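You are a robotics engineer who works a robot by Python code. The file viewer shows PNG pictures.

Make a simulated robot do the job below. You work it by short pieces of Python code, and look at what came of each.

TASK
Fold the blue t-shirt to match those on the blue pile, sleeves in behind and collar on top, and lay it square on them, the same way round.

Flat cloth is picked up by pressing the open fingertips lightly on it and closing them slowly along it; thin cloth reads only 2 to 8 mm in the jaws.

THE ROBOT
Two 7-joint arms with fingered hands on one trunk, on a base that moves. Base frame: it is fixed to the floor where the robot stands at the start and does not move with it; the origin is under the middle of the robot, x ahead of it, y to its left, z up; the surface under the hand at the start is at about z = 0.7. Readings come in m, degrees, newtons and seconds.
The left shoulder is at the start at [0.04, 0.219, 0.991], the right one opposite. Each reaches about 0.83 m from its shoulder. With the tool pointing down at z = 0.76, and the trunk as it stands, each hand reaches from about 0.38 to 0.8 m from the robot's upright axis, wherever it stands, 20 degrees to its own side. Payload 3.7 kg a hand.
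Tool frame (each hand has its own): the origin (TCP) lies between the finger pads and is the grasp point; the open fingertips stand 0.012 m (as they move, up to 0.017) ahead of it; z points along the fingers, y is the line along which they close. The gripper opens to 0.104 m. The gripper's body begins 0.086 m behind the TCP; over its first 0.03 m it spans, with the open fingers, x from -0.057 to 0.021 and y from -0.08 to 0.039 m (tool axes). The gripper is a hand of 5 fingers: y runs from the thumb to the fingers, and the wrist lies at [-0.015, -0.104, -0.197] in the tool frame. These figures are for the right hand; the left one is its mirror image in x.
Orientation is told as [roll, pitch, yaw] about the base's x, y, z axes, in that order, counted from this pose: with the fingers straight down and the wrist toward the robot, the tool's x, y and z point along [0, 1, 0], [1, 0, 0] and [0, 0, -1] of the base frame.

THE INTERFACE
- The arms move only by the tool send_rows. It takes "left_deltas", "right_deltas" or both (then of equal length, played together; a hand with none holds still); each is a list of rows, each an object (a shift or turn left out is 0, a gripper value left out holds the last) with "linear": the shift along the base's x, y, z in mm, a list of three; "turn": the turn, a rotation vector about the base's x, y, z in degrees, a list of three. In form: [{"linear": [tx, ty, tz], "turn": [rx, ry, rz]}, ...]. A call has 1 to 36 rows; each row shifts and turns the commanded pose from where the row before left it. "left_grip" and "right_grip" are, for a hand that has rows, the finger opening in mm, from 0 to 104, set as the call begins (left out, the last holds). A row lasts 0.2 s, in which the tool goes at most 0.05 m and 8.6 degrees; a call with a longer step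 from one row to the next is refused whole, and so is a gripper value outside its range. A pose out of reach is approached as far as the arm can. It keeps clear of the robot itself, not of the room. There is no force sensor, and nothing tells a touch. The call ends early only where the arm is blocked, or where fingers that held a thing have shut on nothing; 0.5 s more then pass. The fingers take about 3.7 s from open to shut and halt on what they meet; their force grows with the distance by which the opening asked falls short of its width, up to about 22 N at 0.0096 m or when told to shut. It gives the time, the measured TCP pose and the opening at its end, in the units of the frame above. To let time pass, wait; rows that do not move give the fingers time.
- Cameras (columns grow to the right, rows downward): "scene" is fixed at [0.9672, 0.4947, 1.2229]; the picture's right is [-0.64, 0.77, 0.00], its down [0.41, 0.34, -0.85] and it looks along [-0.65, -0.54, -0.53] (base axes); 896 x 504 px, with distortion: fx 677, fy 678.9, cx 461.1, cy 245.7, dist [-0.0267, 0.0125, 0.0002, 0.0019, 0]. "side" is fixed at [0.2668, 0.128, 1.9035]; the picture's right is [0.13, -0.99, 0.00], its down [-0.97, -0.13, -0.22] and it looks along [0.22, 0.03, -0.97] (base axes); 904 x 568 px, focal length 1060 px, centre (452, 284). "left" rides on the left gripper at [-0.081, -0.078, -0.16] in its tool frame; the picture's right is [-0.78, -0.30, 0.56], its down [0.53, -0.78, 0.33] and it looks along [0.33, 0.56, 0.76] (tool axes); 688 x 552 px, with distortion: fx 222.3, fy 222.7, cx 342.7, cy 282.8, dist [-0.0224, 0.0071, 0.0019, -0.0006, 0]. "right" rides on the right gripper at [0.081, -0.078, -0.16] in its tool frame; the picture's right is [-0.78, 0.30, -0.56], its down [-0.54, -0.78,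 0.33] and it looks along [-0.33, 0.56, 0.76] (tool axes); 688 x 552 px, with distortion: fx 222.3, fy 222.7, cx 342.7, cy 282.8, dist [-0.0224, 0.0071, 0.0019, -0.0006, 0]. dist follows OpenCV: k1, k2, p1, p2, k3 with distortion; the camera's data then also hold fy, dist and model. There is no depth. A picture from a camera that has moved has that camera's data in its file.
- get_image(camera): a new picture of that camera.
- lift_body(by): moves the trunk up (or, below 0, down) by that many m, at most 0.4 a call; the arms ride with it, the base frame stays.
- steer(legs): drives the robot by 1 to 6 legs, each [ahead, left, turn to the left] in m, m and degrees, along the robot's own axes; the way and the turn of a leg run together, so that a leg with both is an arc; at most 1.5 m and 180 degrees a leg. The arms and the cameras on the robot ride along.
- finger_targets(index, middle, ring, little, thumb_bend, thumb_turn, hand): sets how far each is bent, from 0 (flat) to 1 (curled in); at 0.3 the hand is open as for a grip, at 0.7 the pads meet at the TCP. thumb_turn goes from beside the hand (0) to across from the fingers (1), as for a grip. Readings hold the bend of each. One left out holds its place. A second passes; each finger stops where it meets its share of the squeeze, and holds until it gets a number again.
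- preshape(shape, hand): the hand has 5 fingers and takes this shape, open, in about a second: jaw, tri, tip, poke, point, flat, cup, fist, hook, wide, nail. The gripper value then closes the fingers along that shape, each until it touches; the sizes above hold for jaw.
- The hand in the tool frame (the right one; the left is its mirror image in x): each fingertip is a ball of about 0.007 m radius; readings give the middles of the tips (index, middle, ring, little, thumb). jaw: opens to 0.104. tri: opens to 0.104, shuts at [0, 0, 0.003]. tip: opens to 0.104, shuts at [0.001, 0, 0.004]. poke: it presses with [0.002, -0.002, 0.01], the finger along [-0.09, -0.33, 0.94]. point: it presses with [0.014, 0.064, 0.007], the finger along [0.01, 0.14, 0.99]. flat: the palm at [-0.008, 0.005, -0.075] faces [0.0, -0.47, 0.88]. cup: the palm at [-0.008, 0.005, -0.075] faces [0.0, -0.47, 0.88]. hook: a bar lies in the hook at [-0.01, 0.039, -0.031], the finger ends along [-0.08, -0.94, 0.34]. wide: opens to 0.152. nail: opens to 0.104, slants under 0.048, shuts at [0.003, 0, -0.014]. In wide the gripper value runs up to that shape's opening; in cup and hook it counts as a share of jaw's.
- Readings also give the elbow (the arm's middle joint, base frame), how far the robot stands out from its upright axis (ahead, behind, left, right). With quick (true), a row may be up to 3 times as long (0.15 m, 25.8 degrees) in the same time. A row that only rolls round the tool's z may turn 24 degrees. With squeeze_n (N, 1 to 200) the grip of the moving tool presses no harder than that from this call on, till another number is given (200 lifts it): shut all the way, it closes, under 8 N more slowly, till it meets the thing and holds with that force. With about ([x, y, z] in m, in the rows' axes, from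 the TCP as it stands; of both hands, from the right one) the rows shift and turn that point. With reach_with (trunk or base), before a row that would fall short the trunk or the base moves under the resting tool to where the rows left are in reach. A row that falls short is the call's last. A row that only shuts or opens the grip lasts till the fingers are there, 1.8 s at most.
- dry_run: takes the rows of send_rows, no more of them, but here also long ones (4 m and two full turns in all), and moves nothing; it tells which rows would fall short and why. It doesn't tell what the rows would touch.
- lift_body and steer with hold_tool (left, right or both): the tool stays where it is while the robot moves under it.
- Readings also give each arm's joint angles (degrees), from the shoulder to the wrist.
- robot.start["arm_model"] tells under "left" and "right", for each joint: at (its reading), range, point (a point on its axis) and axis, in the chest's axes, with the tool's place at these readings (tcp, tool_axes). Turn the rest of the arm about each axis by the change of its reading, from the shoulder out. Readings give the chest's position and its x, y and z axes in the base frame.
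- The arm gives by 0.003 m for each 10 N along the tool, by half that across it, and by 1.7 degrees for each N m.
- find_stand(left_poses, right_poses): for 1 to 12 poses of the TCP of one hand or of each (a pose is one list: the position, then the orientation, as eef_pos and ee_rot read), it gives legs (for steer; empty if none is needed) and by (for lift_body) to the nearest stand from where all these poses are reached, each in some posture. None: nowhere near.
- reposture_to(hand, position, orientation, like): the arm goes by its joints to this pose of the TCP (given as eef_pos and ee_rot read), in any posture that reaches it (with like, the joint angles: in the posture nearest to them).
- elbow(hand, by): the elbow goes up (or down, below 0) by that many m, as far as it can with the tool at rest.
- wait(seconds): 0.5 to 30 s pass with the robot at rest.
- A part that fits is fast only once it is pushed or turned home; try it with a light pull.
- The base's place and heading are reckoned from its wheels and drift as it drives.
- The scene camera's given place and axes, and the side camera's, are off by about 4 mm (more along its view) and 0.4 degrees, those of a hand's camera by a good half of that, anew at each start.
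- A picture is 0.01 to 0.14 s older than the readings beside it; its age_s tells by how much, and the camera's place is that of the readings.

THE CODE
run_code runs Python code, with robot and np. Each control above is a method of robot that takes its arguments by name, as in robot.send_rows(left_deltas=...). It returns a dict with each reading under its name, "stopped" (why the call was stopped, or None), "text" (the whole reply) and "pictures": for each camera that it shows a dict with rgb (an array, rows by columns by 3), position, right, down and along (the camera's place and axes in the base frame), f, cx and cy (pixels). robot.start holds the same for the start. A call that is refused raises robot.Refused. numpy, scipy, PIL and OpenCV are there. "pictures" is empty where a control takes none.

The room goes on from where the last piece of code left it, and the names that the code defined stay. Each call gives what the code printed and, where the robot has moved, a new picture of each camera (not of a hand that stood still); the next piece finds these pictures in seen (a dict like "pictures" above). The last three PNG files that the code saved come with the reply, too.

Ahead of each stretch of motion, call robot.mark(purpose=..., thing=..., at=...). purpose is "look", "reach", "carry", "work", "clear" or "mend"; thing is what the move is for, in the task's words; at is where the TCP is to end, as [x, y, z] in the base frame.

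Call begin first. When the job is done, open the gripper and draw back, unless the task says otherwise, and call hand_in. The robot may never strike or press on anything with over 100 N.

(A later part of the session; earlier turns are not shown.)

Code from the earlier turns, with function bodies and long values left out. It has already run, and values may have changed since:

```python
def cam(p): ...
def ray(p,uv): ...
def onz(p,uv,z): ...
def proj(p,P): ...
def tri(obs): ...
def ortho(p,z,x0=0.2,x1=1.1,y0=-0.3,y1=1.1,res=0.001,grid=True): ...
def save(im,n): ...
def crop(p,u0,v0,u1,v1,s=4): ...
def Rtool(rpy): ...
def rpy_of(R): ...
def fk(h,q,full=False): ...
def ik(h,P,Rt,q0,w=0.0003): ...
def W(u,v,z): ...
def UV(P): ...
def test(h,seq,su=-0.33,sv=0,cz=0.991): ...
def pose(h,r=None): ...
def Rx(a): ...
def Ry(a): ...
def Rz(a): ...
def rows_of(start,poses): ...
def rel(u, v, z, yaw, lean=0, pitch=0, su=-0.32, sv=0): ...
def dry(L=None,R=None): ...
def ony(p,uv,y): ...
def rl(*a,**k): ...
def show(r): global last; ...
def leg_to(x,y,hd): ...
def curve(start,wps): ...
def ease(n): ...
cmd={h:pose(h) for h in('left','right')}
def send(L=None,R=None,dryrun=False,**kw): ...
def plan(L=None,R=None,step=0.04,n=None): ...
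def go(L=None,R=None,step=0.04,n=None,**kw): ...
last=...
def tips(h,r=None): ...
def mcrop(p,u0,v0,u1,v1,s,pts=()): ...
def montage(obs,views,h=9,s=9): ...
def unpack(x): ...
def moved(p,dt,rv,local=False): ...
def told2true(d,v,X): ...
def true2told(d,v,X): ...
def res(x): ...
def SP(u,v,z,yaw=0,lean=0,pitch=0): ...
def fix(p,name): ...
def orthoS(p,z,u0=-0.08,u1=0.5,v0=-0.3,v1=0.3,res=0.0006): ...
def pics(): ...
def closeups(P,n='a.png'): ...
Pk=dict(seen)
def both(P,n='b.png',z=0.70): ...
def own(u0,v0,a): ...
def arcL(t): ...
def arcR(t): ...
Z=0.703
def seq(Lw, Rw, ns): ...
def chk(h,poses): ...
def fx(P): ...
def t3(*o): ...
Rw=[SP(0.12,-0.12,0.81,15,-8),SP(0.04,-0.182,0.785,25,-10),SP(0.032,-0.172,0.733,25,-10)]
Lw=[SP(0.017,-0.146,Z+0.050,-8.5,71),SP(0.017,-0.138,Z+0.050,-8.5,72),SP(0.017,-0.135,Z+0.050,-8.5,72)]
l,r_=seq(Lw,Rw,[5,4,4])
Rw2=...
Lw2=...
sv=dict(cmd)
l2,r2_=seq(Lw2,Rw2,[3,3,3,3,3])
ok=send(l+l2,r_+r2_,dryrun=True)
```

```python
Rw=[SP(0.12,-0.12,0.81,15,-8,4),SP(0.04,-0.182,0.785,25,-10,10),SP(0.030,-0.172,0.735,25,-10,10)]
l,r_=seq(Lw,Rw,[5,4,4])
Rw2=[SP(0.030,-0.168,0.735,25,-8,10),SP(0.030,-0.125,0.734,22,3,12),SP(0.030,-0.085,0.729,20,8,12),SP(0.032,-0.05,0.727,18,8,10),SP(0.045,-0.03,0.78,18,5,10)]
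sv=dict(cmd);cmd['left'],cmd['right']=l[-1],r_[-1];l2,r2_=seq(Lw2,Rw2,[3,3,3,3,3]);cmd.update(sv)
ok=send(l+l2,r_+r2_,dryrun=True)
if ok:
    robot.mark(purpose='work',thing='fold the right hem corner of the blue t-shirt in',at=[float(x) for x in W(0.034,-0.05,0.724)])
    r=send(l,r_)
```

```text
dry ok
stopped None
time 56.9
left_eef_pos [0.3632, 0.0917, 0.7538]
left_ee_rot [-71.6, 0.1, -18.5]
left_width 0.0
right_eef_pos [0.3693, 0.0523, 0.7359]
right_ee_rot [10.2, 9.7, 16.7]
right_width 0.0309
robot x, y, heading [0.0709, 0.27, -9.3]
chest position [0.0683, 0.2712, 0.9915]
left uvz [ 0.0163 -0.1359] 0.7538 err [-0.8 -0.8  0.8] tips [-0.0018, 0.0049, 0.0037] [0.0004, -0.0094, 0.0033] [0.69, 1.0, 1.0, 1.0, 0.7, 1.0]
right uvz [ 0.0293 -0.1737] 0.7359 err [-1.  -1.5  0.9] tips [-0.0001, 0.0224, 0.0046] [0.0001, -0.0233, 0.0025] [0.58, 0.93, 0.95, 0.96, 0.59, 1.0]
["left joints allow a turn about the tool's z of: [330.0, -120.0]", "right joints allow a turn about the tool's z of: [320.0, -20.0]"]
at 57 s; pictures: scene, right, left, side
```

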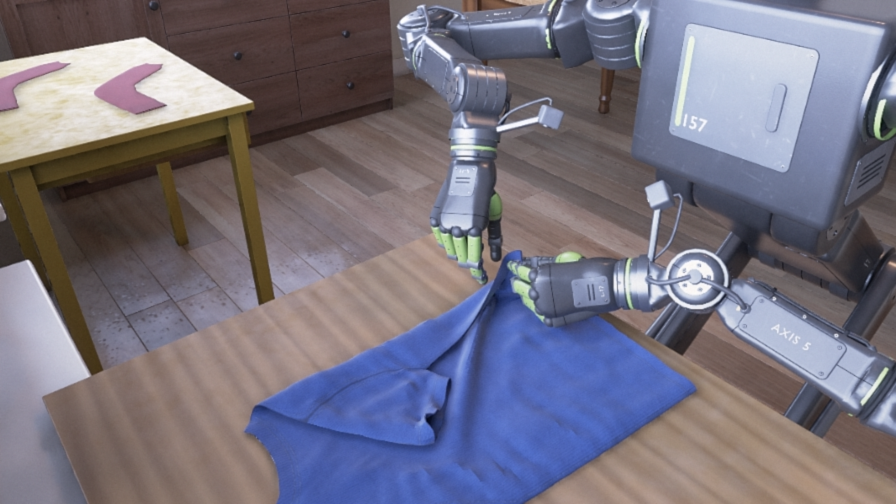

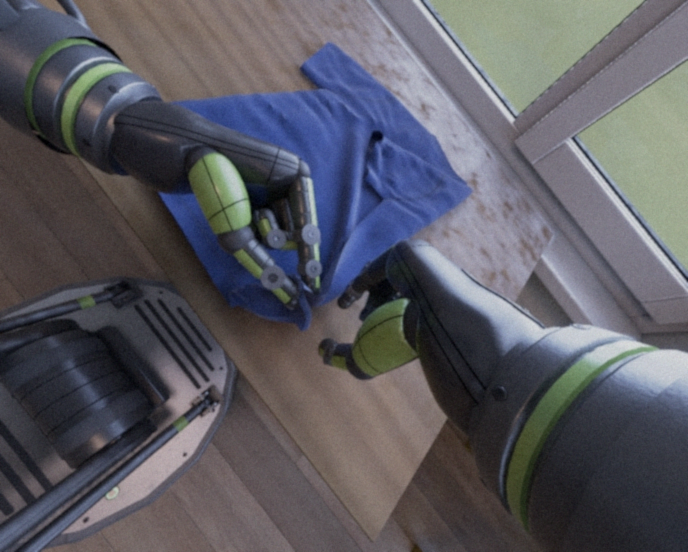

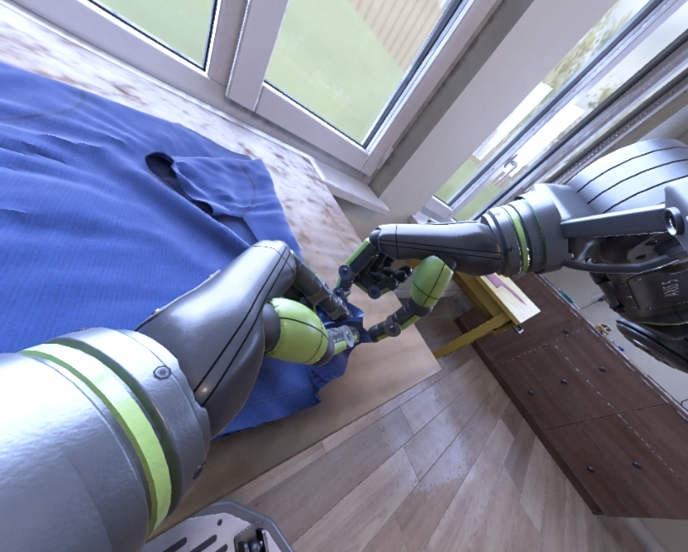

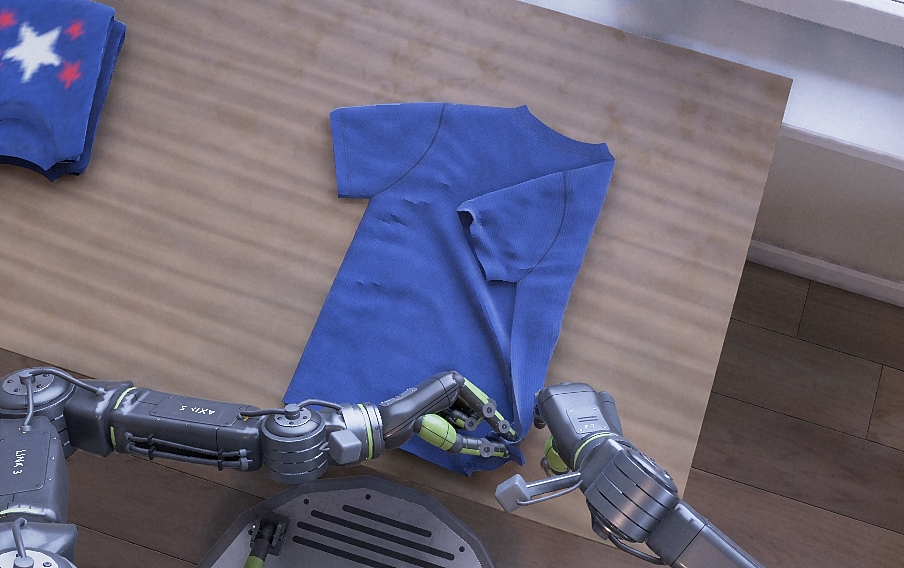

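```python
Pk.update(seen)
save(np.hstack([mcrop(Pk['right'],200,230,370,380,5),mcrop(Pk['side'],420,350,590,500,5)]),'a.png')
save(mcrop(Pk['left'],250,280,420,430,5),'c.png')
```

```text
at 57 s; pictures: a.png, c.png
```

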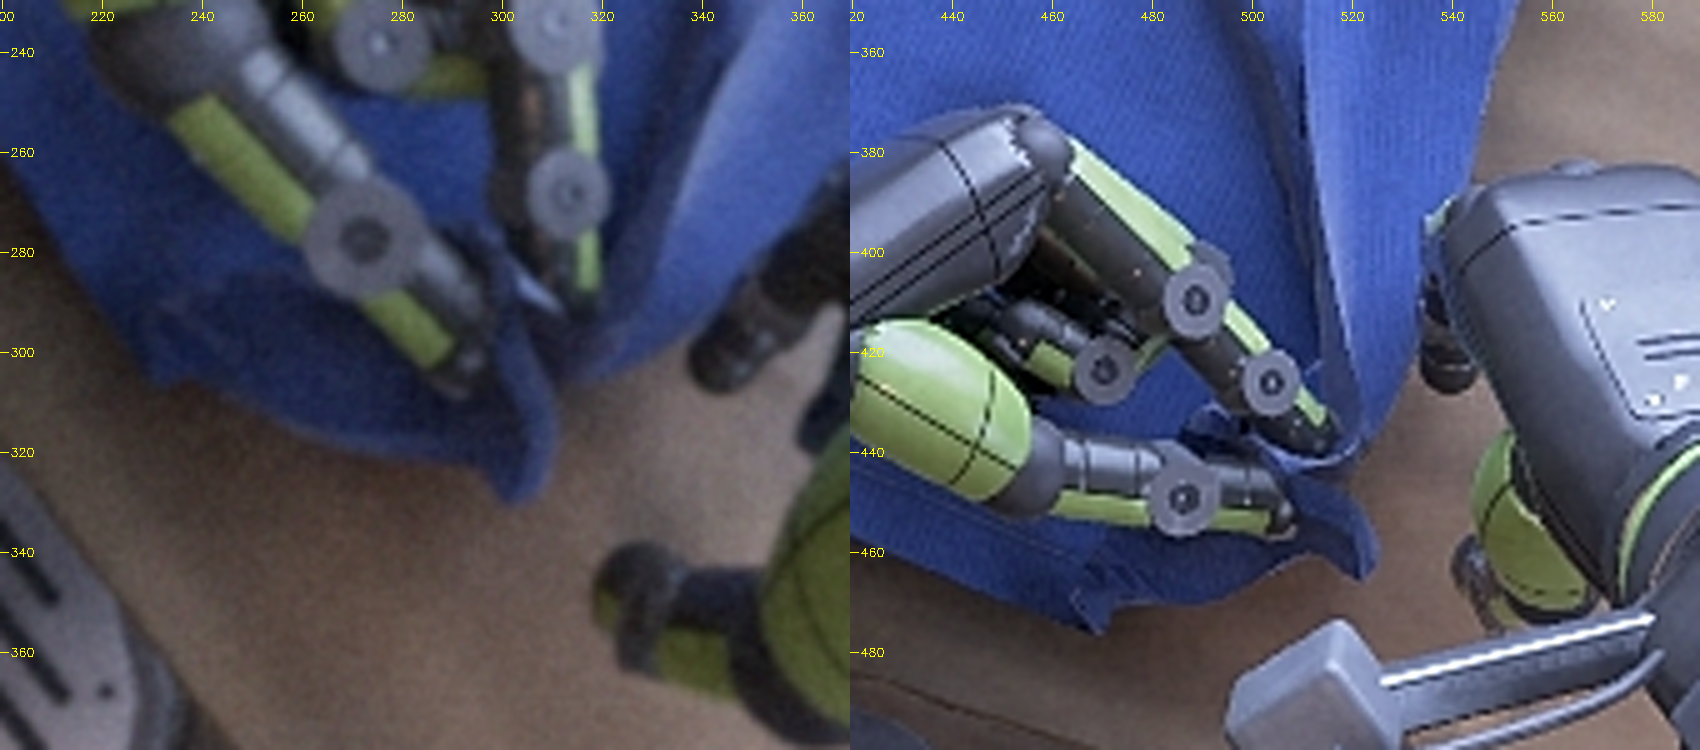

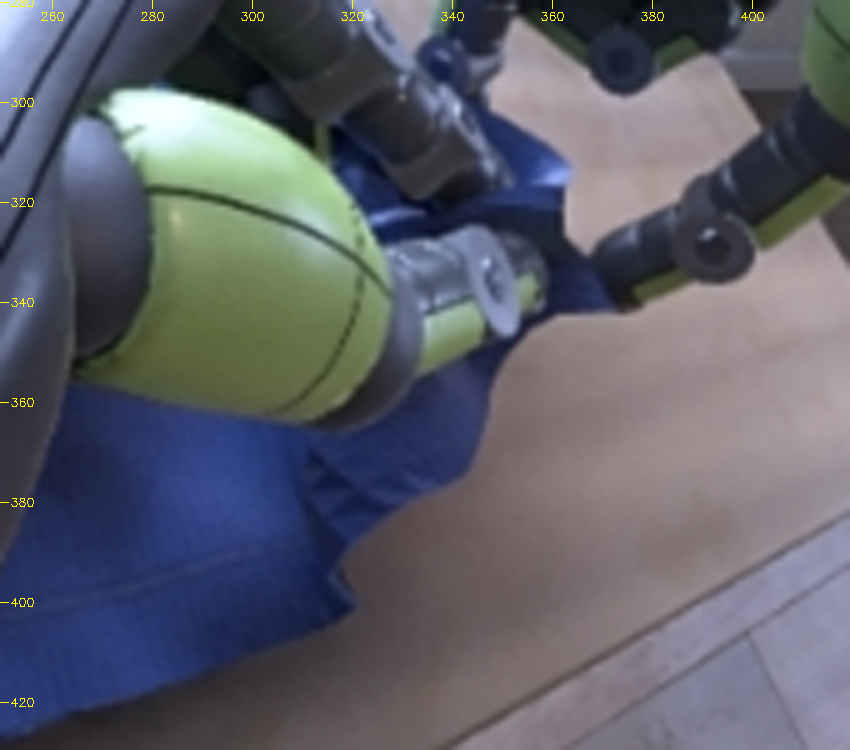

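```python
r=send([cmd['left']]*2,[SP(0.028,-0.164,0.733,25,-8,10),SP(0.026,-0.157,0.732,25,-6,10)])
r=send([cmd['left']],None,left_grip=24)
Rw2=[SP(0.026,-0.150,0.733,25,-4,11),SP(0.026,-0.122,0.737,22,4,13),SP(0.026,-0.090,0.731,20,9,13),SP(0.028,-0.052,0.726,18,9,11),SP(0.045,-0.03,0.78,18,5,10)]
l2,r2_=seq(Lw2,Rw2,[3,3,3,3,3])
if send(l2,r2_,dryrun=True): r=send(l2,r2_)
```

```text
stopped None
time 57.7
left_eef_pos [0.3633, 0.0919, 0.7539]
left_ee_rot [-71.6, 0.1, -18.5]
left_width 0.0
right_eef_pos [0.3689, 0.0686, 0.733]
right_ee_rot [6.4, 9.9, 16.0]
right_width 0.0309
robot x, y, heading [0.0709, 0.27, -9.3]
chest position [0.0685, 0.2714, 0.9915]
left uvz [ 0.0164 -0.1357] 0.7539 err [-0.7 -0.6  0.9] tips [-0.0018, 0.0049, 0.0037] [0.0004, -0.0094, 0.0033] [0.69, 1.0, 1.0, 1.0, 0.7, 1.0]
right uvz [ 0.026  -0.1577] 0.733 err [-0.1 -0.7  1. ] tips [-0.0001, 0.0224, 0.0046] [0.0001, -0.0233, 0.0025] [0.58, 0.93, 0.95, 0.96, 0.59, 1.0]
["left joints allow a turn about the tool's z of: [330.0, -120.0]", "right joints allow a turn about the tool's z of: [320.0, -30.0]"]
stopped None
time 58.9
left_eef_pos [0.3632, 0.0918, 0.7539]
left_ee_rot [-71.6, 0.1, -18.5]
left_width 0.0272
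right_eef_pos [0.3682, 0.0684, 0.733]
right_ee_rot [6.5, 9.9, 16.0]
right_width 0.0309
robot x, y, heading [0.0709, 0.27, -9.3]
chest position [0.0684, 0.2713, 0.9915]
left uvz [ 0.0163 -0.1358] 0.7539 err [-0.8 -0.7  0.9] tips [-0.0001, 0.0187, 0.0036] [-0.0005, -0.0201, 0.0016] [0.6, 0.93, 0.95, 0.96, 0.59, 1.0]
right uvz [ 0.0254 -0.158 ] 0.733 err [-0.8 -0.9  1. ] tips [-0.0001, 0.0224, 0.0046] [0.0001, -0.0233, 0.0025] [0.58, 0.93, 0.95, 0.96, 0.59, 1.0]
["left joints allow a turn about the tool's z of: [330.0, -120.0]"]
dry ok
stopped None
time 63.7
left_eef_pos [0.5456, 0.3509, 0.851]
left_ee_rot [-15.3, -0.2, -18.7]
left_width 0.0265
right_eef_pos [0.4094, 0.1899, 0.7805]
right_ee_rot [-4.9, 9.8, 6.8]
right_width 0.0309
robot x, y, heading [0.0709, 0.27, -9.3]
chest position [0.0695, 0.2733, 0.9908]
left uvz [0.1505 0.1512] 0.851 err [0.7 1.1 1. ] tips [-0.0001, 0.0187, 0.0036] [-0.0005, -0.0201, 0.0016] [0.6, 0.93, 0.95, 0.96, 0.59, 1.0]
right uvz [ 0.0446 -0.0312] 0.7805 err [-0.6 -1.1  0.5] tips [-0.0001, 0.0224, 0.0046] [0.0001, -0.0233, 0.0025] [0.58, 0.93, 0.95, 0.96, 0.59, 1.0]
["left joints allow a turn about the tool's z of: [210.0, -150.0]", "right joints allow a turn about the tool's z of: [310.0, -50.0]"]
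at 64 s; pictures: scene, right, left, side
```

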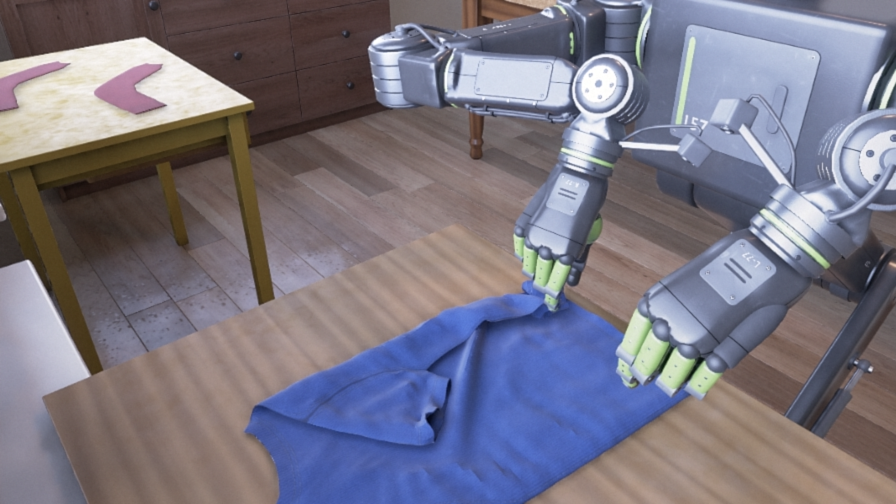

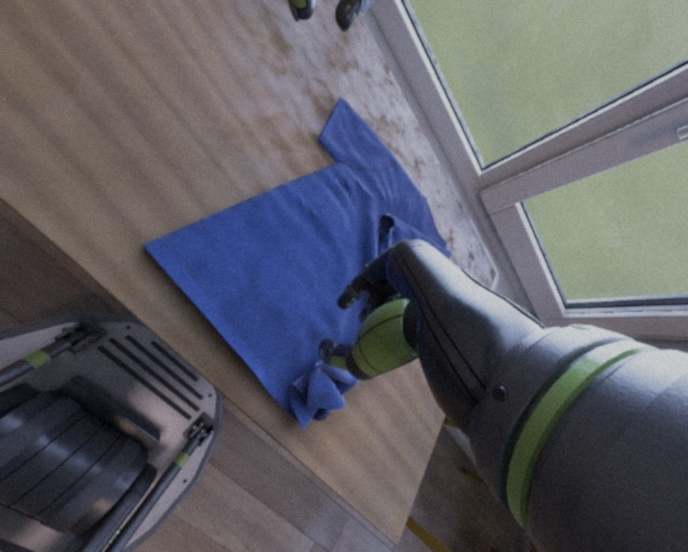

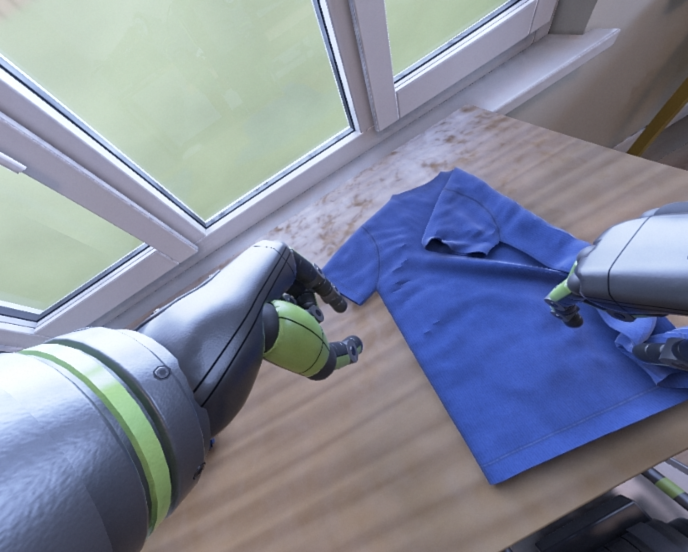

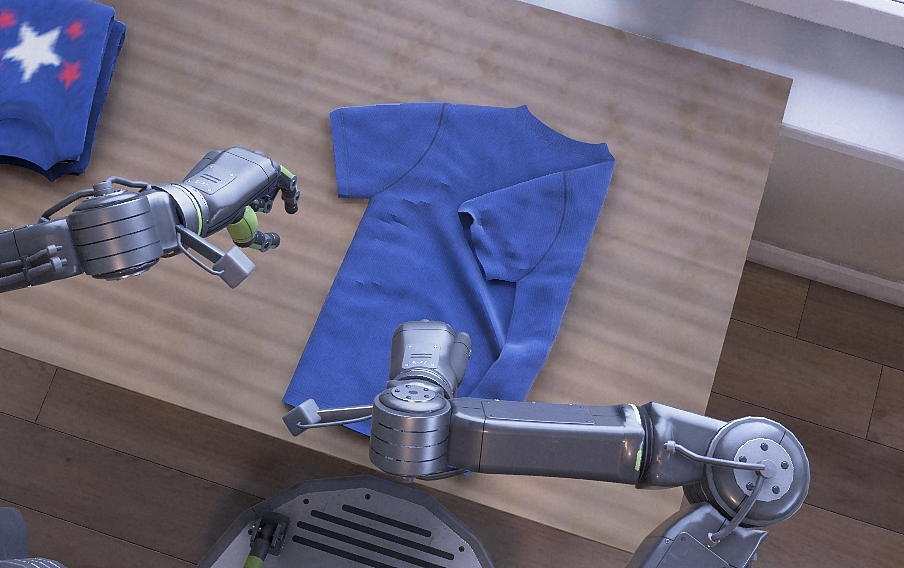

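```python
Pk.update(seen);both(Pk)
save(mcrop(Pk['scene'],220,230,720,504,3),'a.png')
```

```text
at 64 s; pictures: b.png, a.png
```

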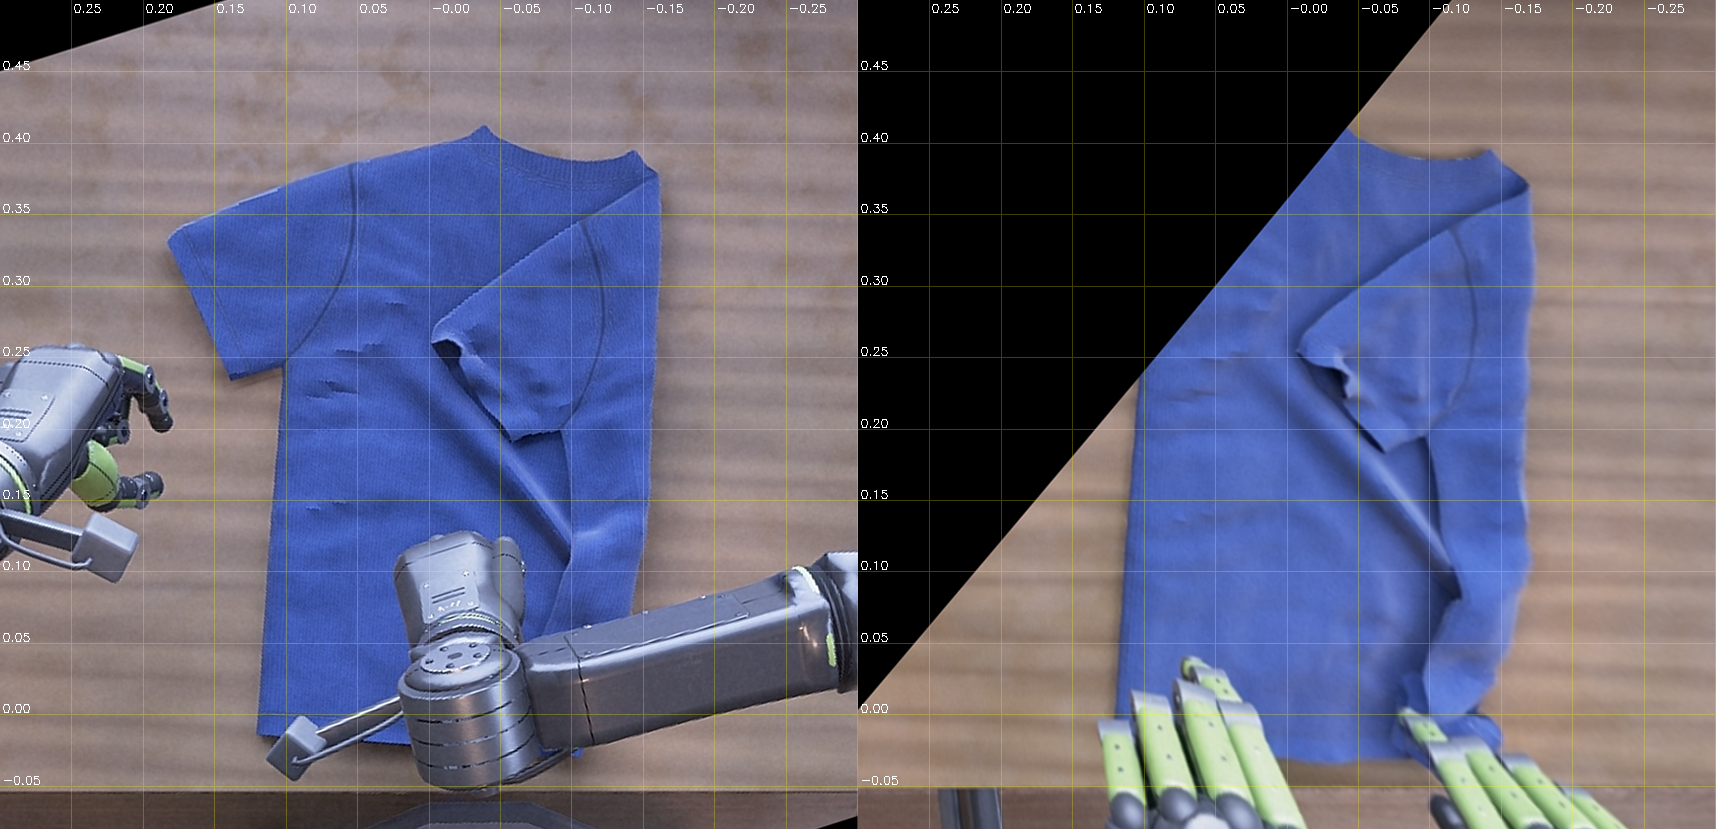

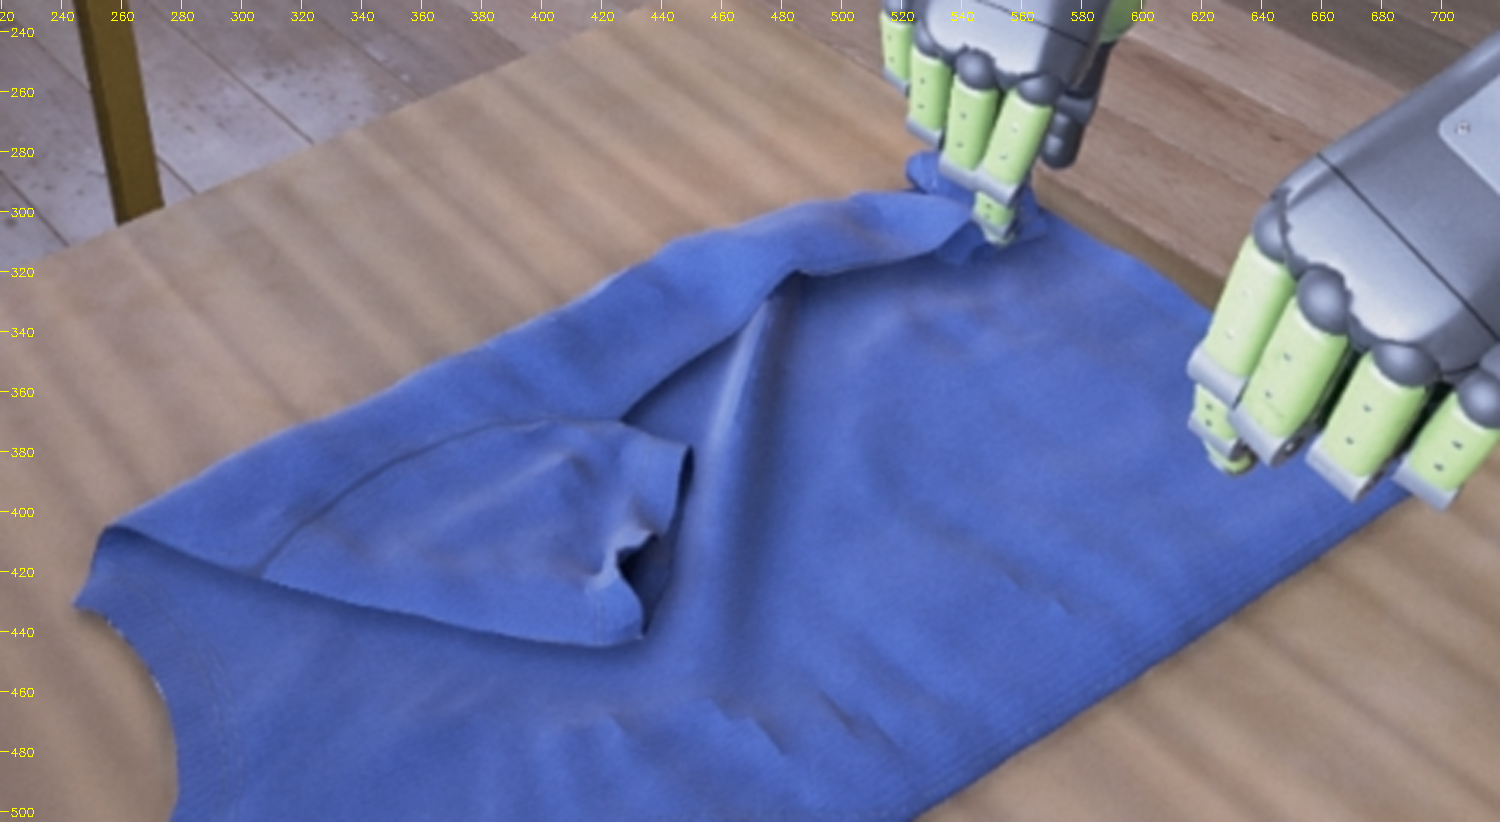

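```python
def enh(im):
    f=im.astype(float);lo,hi=np.percentile(f,0.5),np.percentile(f,99.5);return (np.clip((f-lo)/(hi-lo),0,1)**0.8*255).astype('u1')
save(np.hstack([enh(mcrop(Pk['right'],270,340,370,440,8)),enh(mcrop(Pk['left'],588,300,688,400,8))]),'a.png')
save(np.hstack([enh(orthoS(fix(Pk['right'],'right'),0.71,-0.06,0.1,-0.18,-0.02,0.00025)),enh(orthoS(fix(Pk['left'],'left'),0.71,-0.06,0.1,-0.18,-0.02,0.00025))]),'b.png')
```

```text
at 64 s; pictures: a.png, b.png
```

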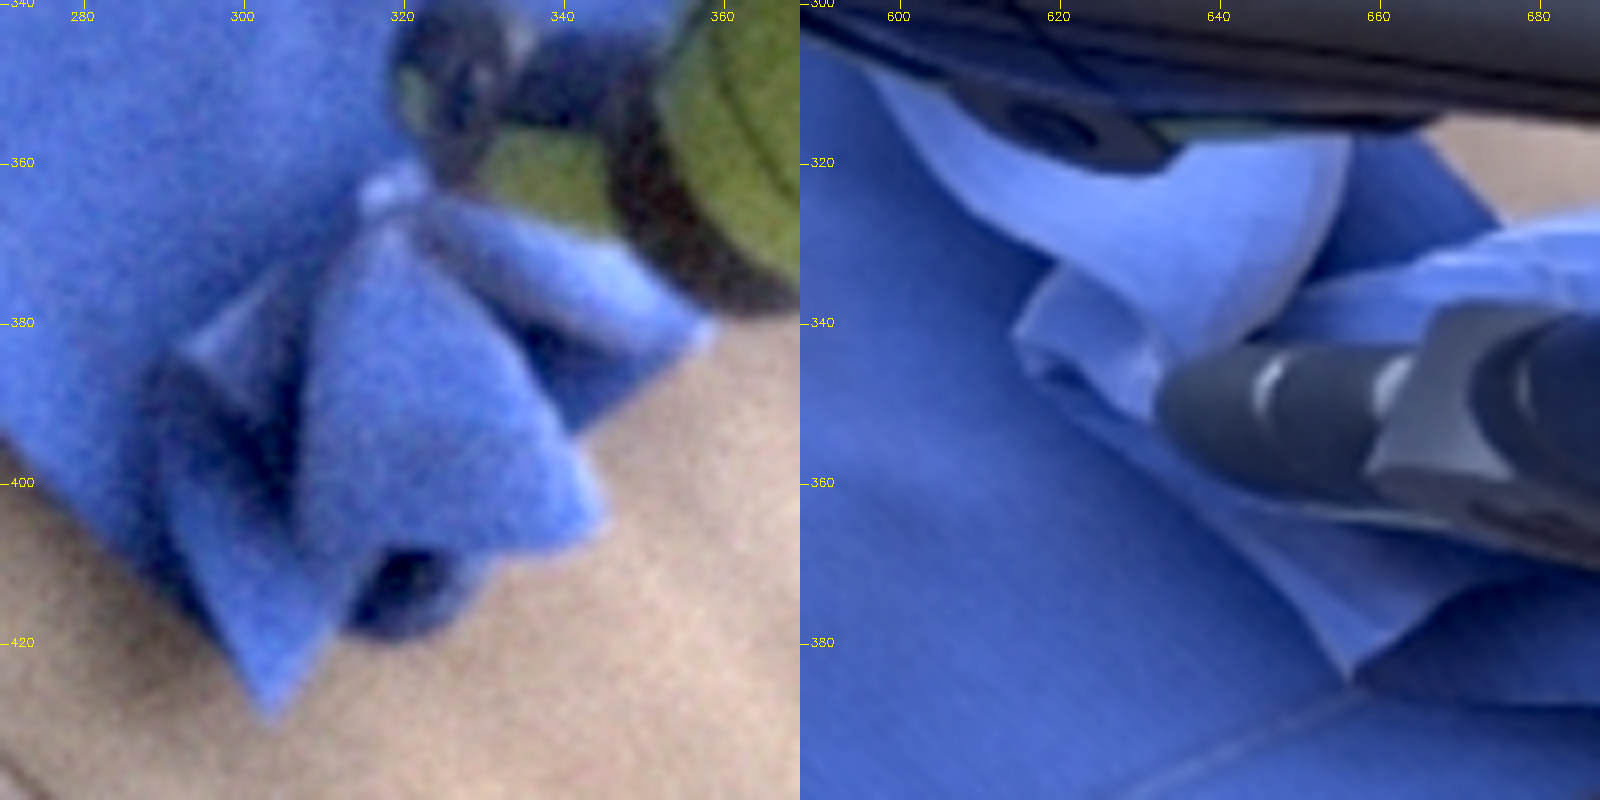

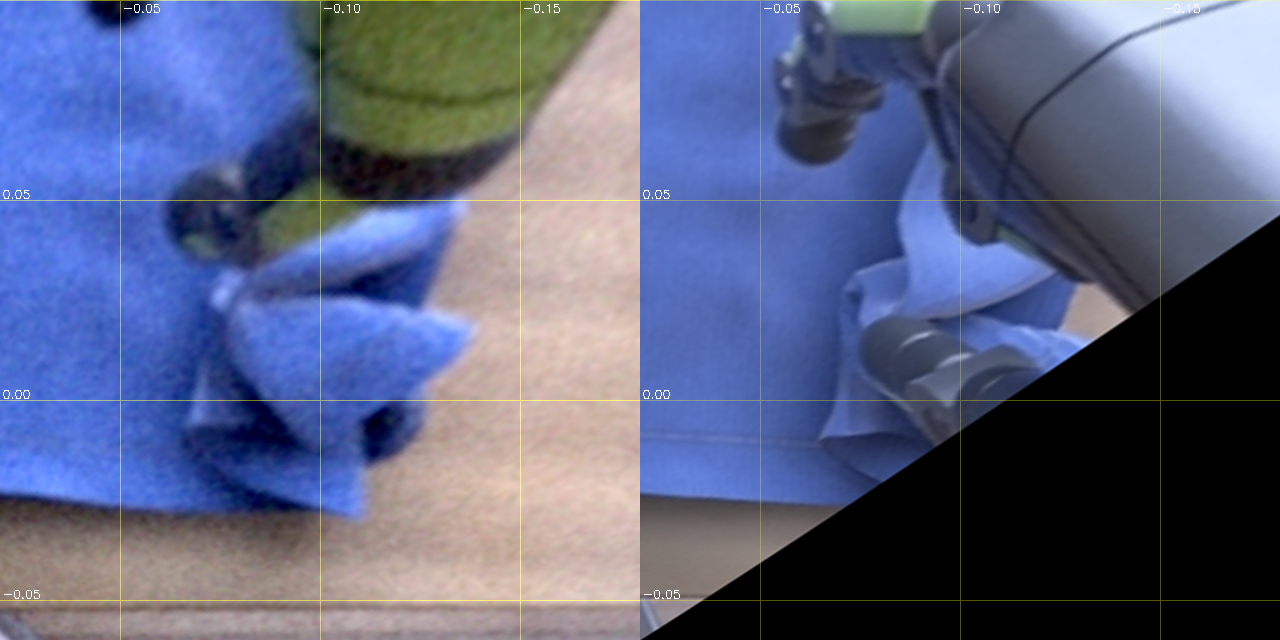

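```python
Q=fx(Pk)
save(np.hstack([enh(mcrop(Pk['scene'],500,260,600,340,8)),enh(mcrop(Pk['scene'],390,370,490,450,8))]),'a.png')
save(np.hstack([enh(mcrop(Pk['side'],445,185,545,295,8)),enh(mcrop(Pk['left'],410,170,510,280,8))]),'b.png')
t3(('right',(346,404)),('scene',(521,285)))
t3(('right',(291,384)),('left',(656,385)))
t3(('right',(315,363)),('left',(614,342)),('scene',(540,317)))
t3(('side',(458,210)),('scene',(433,443)),('left',(421,240)))
t3(('side',(487,280)),('scene',(450,378)),('left',(488,252)))
def chk2(h,poses,dz=0):
    sv=last['chest position'];last['chest position']=list(np.array(sv)+[0,0,dz]);chk(h,poses);last['chest position']=sv
for dz in(0,0.06):
    chk2('right',[SP(0.015,-0.13,0.76,60,0,0),SP(0.015,-0.13,0.72,65,0,0),SP(-0.02,-0.185,0.725,60,0,0),SP(-0.02,-0.135,0.765,60,0,15),SP(-0.02,-0.075,0.728,70,0,35)],dz)
```

```text
[ 0.0164 -0.1269  0.7225] [0.0016, 0.0016]
[-0.0085 -0.063   0.7146] [0.0014, 0.0014]
[ 0.0286 -0.0777  0.7027] [0.0021, 0.0022, 0.0011]
[ 0.2622 -0.0015  0.7139] [0.0045, 0.0044, 0.0062]
[ 0.1894 -0.0605  0.7115] [0.001, 0.0016, 0.0022]
right [  76.   66.  -83.  141. -110.   55. -160.] e 0.000 0.0 elbow [-0.11 -0.51  0.96] wrist [-0.02 -0.23  0.96] cam [-0.09 -0.16  0.92]
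right [  71.   65.  -87.  138. -113.   50. -168.] e 0.000 0.0 elbow [-0.12 -0.51  0.94] wrist [-0.02 -0.23  0.92] cam [-0.09 -0.17  0.88]
right [ 122.   74. -145.  142. -108.   32. -170.] e 0.008 2.1 elbow [-0.17 -0.53  1.03] wrist [-0.04 -0.29  0.92] cam [-0.13 -0.21  0.88]
right [ 126.   46. -132.  142.  -99.   44. -145.] e 0.001 0.4 elbow [-0.07 -0.44  1.12] wrist [-0.03 -0.19  0.98] cam [-0.11 -0.12  0.94]
right [ 115.   16. -124.  124.  -83.   54. -150.] e 0.000 0.0 elbow [ 0.02 -0.3   1.11] wrist [ 0.   -0.05  0.95] cam [-0.09 -0.02  0.9 ]
right [  73.   65.  -95.  138. -124.   47. -158.] e 0.000 0.0 elbow [-0.11 -0.5   1.  ] wrist [-0.02 -0.23  0.96] cam [-0.09 -0.16  0.92]
right [  70.   63.  -99.  133. -125.   41. -165.] e 0.000 0.0 elbow [-0.11 -0.5   0.99] wrist [-0.02 -0.23  0.92] cam [-0.09 -0.17  0.88]
right [  68.   78. -101.  140. -127.   37. -168.] e 0.000 0.0 elbow [-0.18 -0.53  1.02] wrist [-0.06 -0.28  0.92] cam [-0.13 -0.21  0.88]
right [  80.   55.  -97.  141. -116.   65. -150.] e 0.000 0.0 elbow [-0.07 -0.48  1.01] wrist [-0.03 -0.19  0.98] cam [-0.11 -0.12  0.94]
right [  80.   25. -101.  121. -107.   80. -151.] e 0.000 0.0 elbow [ 0.03 -0.34  1.  ] wrist [ 0.   -0.05  0.95] cam [-0.09 -0.02  0.9 ]
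at 64 s; pictures: a.png, b.png
```

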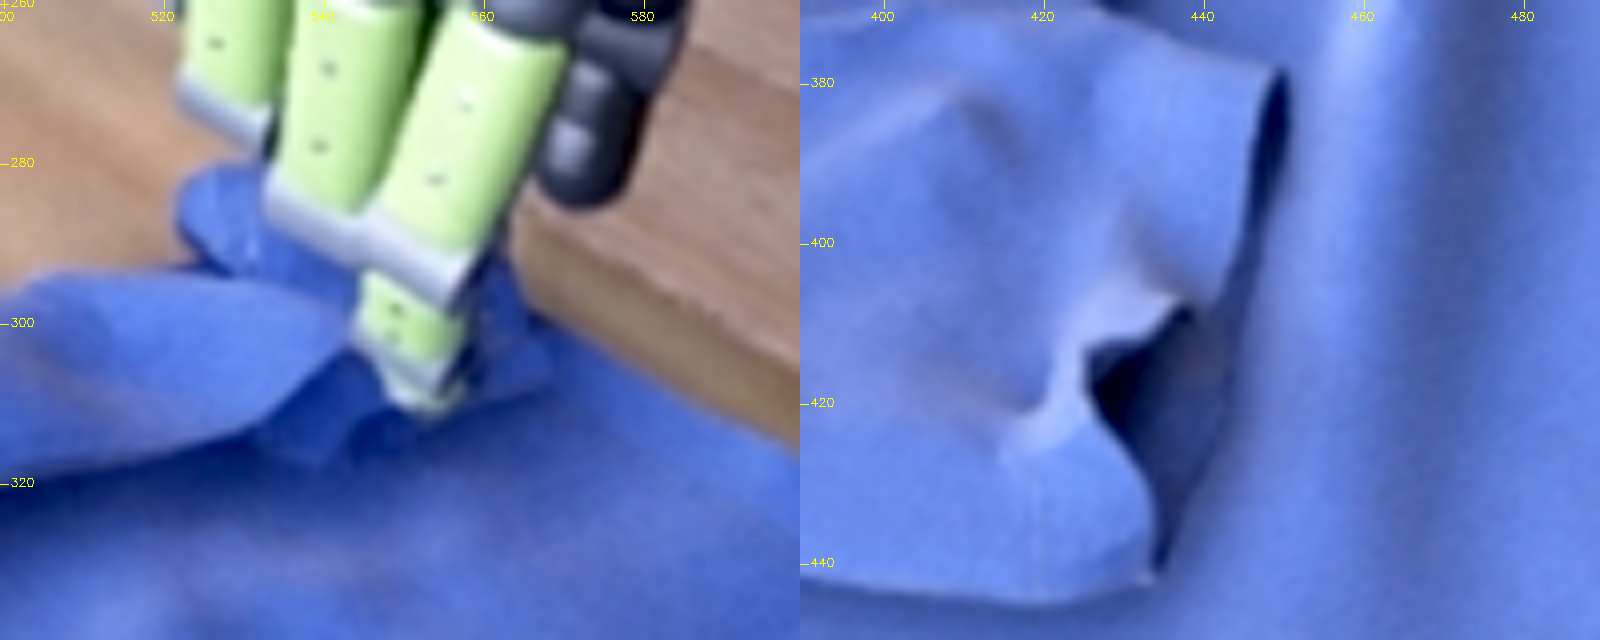

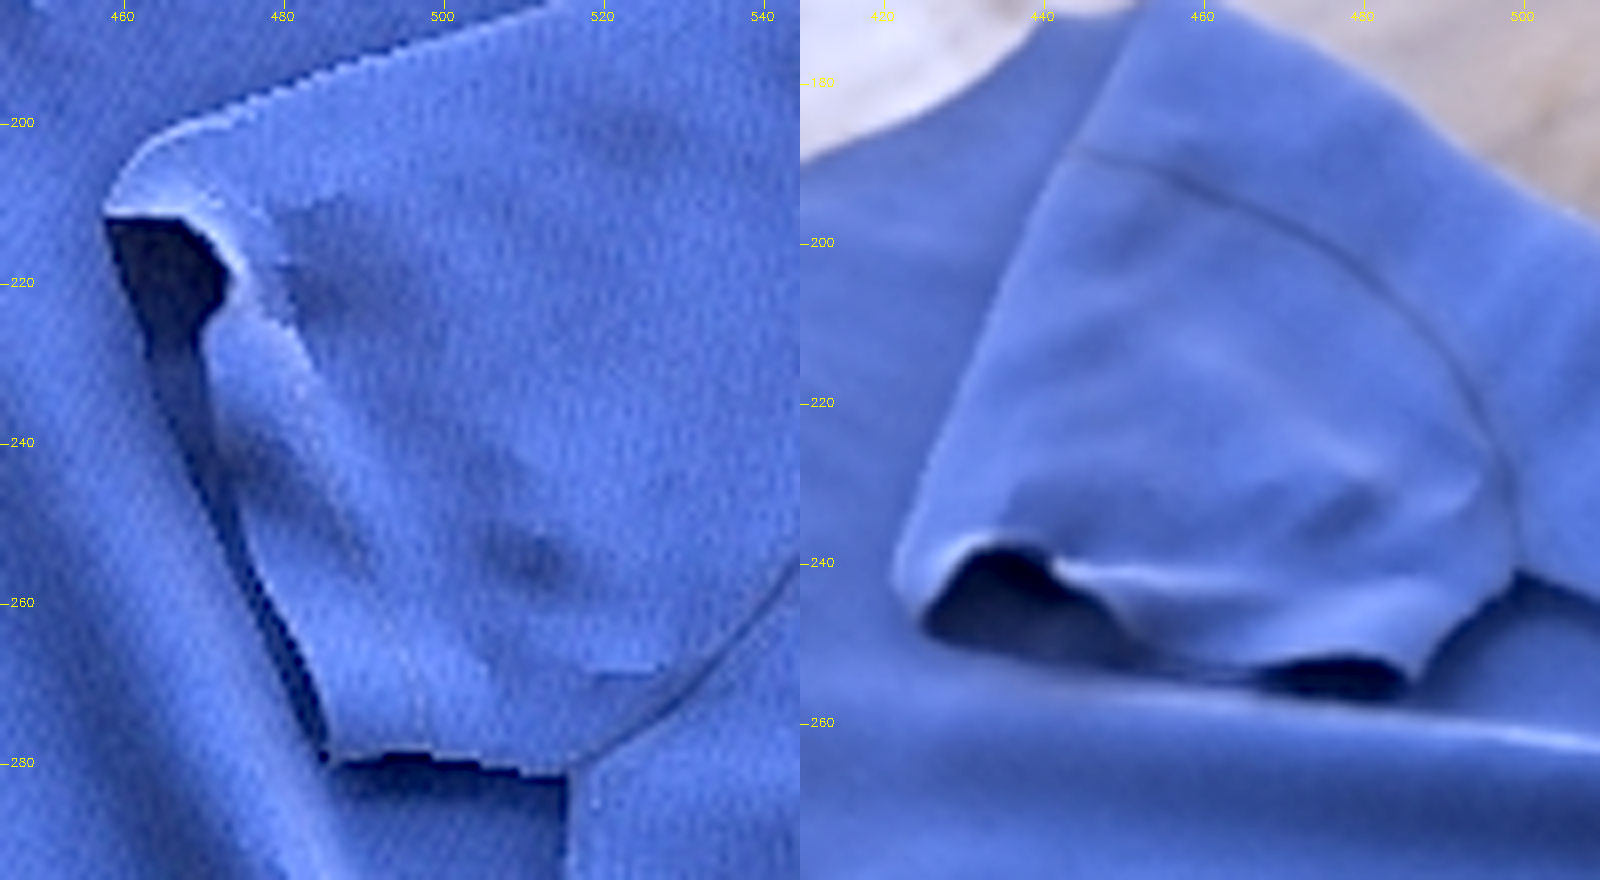

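```python
robot.mark(purpose='mend',thing='bunched hem corner and skewed sleeve of the blue t-shirt',at=[float(x) for x in W(0.011,-0.117,0.72)])
Rw=[SP(0.15,-0.07,0.81,25,0,5),SP(0.25,-0.035,0.78,33,-5,3),SP(0.264,-0.022,0.75,35,-5,3)]
Lw=[SP(0.10,0.12,0.84,-10,12),SP(0.025,-0.04,0.79,-10,6),SP(0.011,-0.117,0.752,-10,0)]
l,r_=seq(Lw,Rw,[4,5,4])
if send(l,r_,dryrun=True): r=send(l,r_,left_grip=26,right_grip=30)
```

```text
dry ok
stopped None
time 67.9
left_eef_pos [0.3615, 0.1112, 0.7522]
left_ee_rot [0.0, -0.1, -20.1]
left_width 0.0278
right_eef_pos [0.6257, 0.1594, 0.7512]
right_ee_rot [4.9, 3.0, 24.8]
right_width 0.0309
robot x, y, heading [0.0709, 0.27, -9.3]
chest position [0.0698, 0.2714, 0.9912]
left uvz [ 0.0113 -0.117 ] 0.7522 err [ 0.2 -0.1  0.2] tips [0.0003, 0.0202, 0.0039] [0.0002, -0.0207, 0.0031] [0.6, 0.93, 0.95, 0.96, 0.59, 1.0]
right uvz [ 0.2629 -0.0233] 0.7512 err [-1.3 -1.   1.2] tips [-0.0001, 0.0224, 0.0046] [0.0001, -0.0233, 0.0025] [0.58, 0.93, 0.95, 0.96, 0.59, 1.0]
["left joints allow a turn about the tool's z of: [150.0, -70.0]", "right joints allow a turn about the tool's z of: [110.0, -10.0]"]
at 68 s; pictures: scene, right, left, side
```

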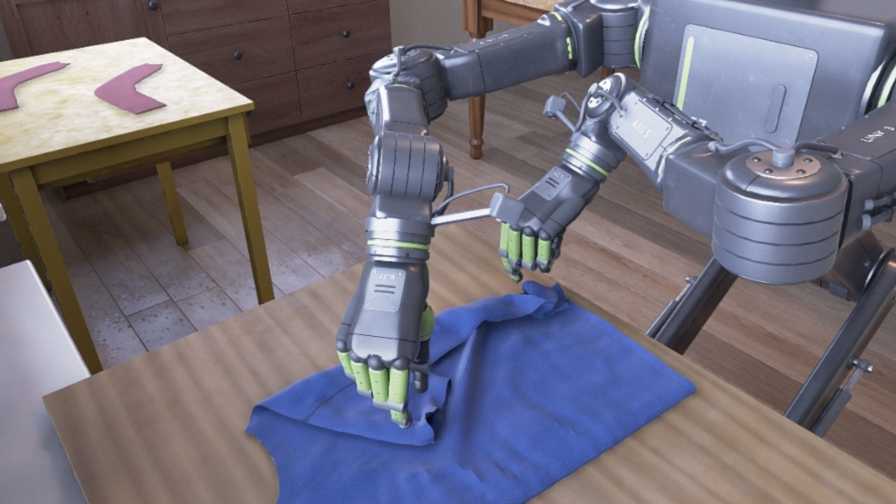

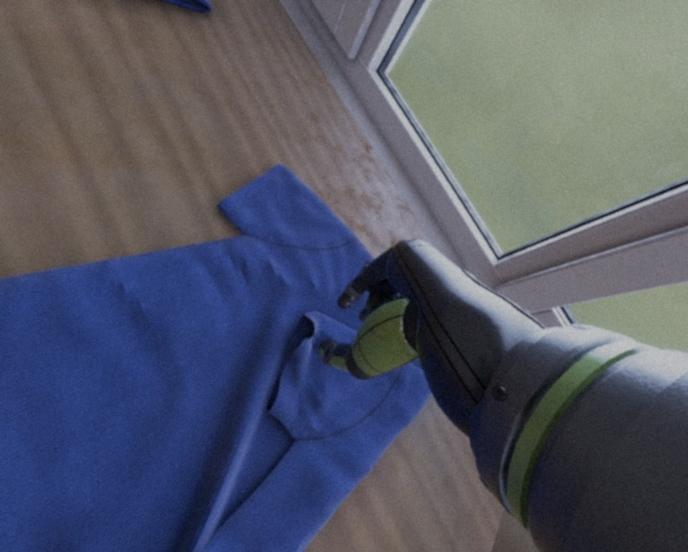

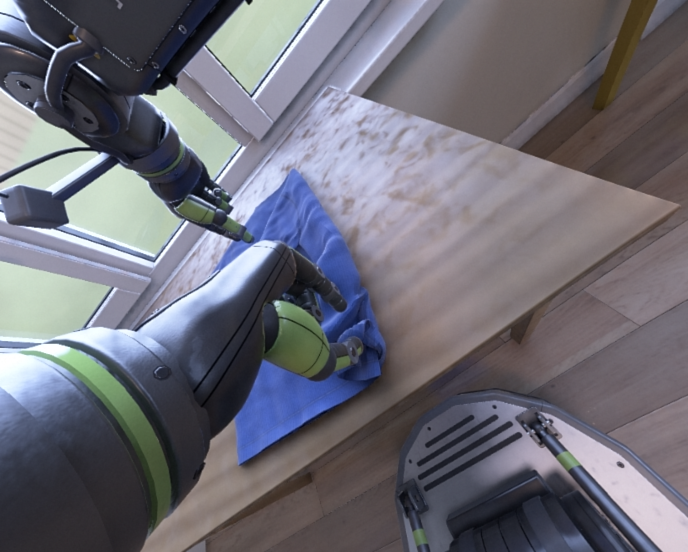

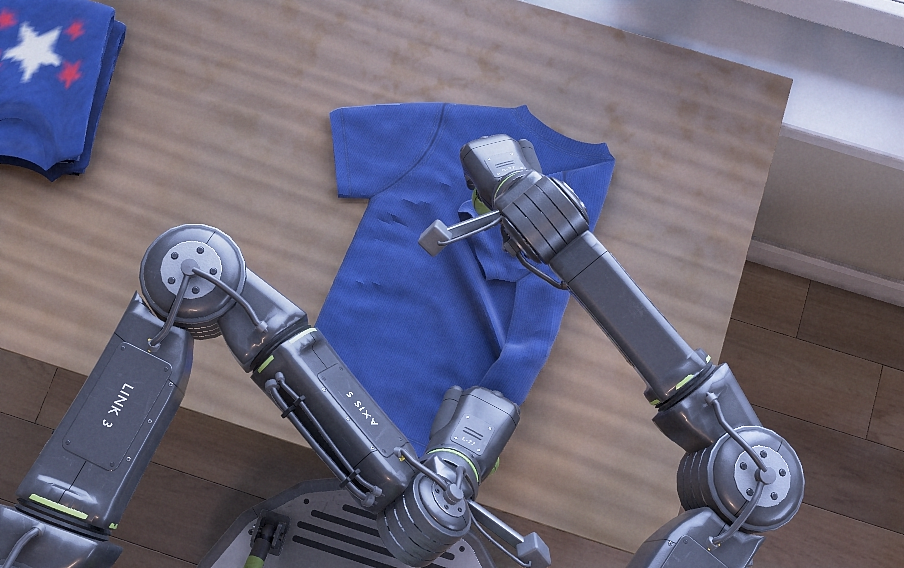

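```python
Pk.update(seen);Q=fx(Pk)
def tipsat(h,ps):
    return ps[0]+np.array(last[h+'_fingertips'])[[0,4]]@ps[1].T
TL=tipsat('left',SP(0.011,-0.117,0.7195,-10,0));TR=tipsat('right',SP(0.264,-0.022,0.715,35,-5,3))
save(np.hstack([enh(mcrop(Q['left'],290,260,420,390,6,TL)),enh(mcrop(Q['right'],270,260,400,390,6,TR))]),'a.png')
save(enh(mcrop(Q['scene'],380,240,620,460,5,np.vstack([TL,TR]))),'b.png')
```

```text
at 68 s; pictures: a.png, b.png
```

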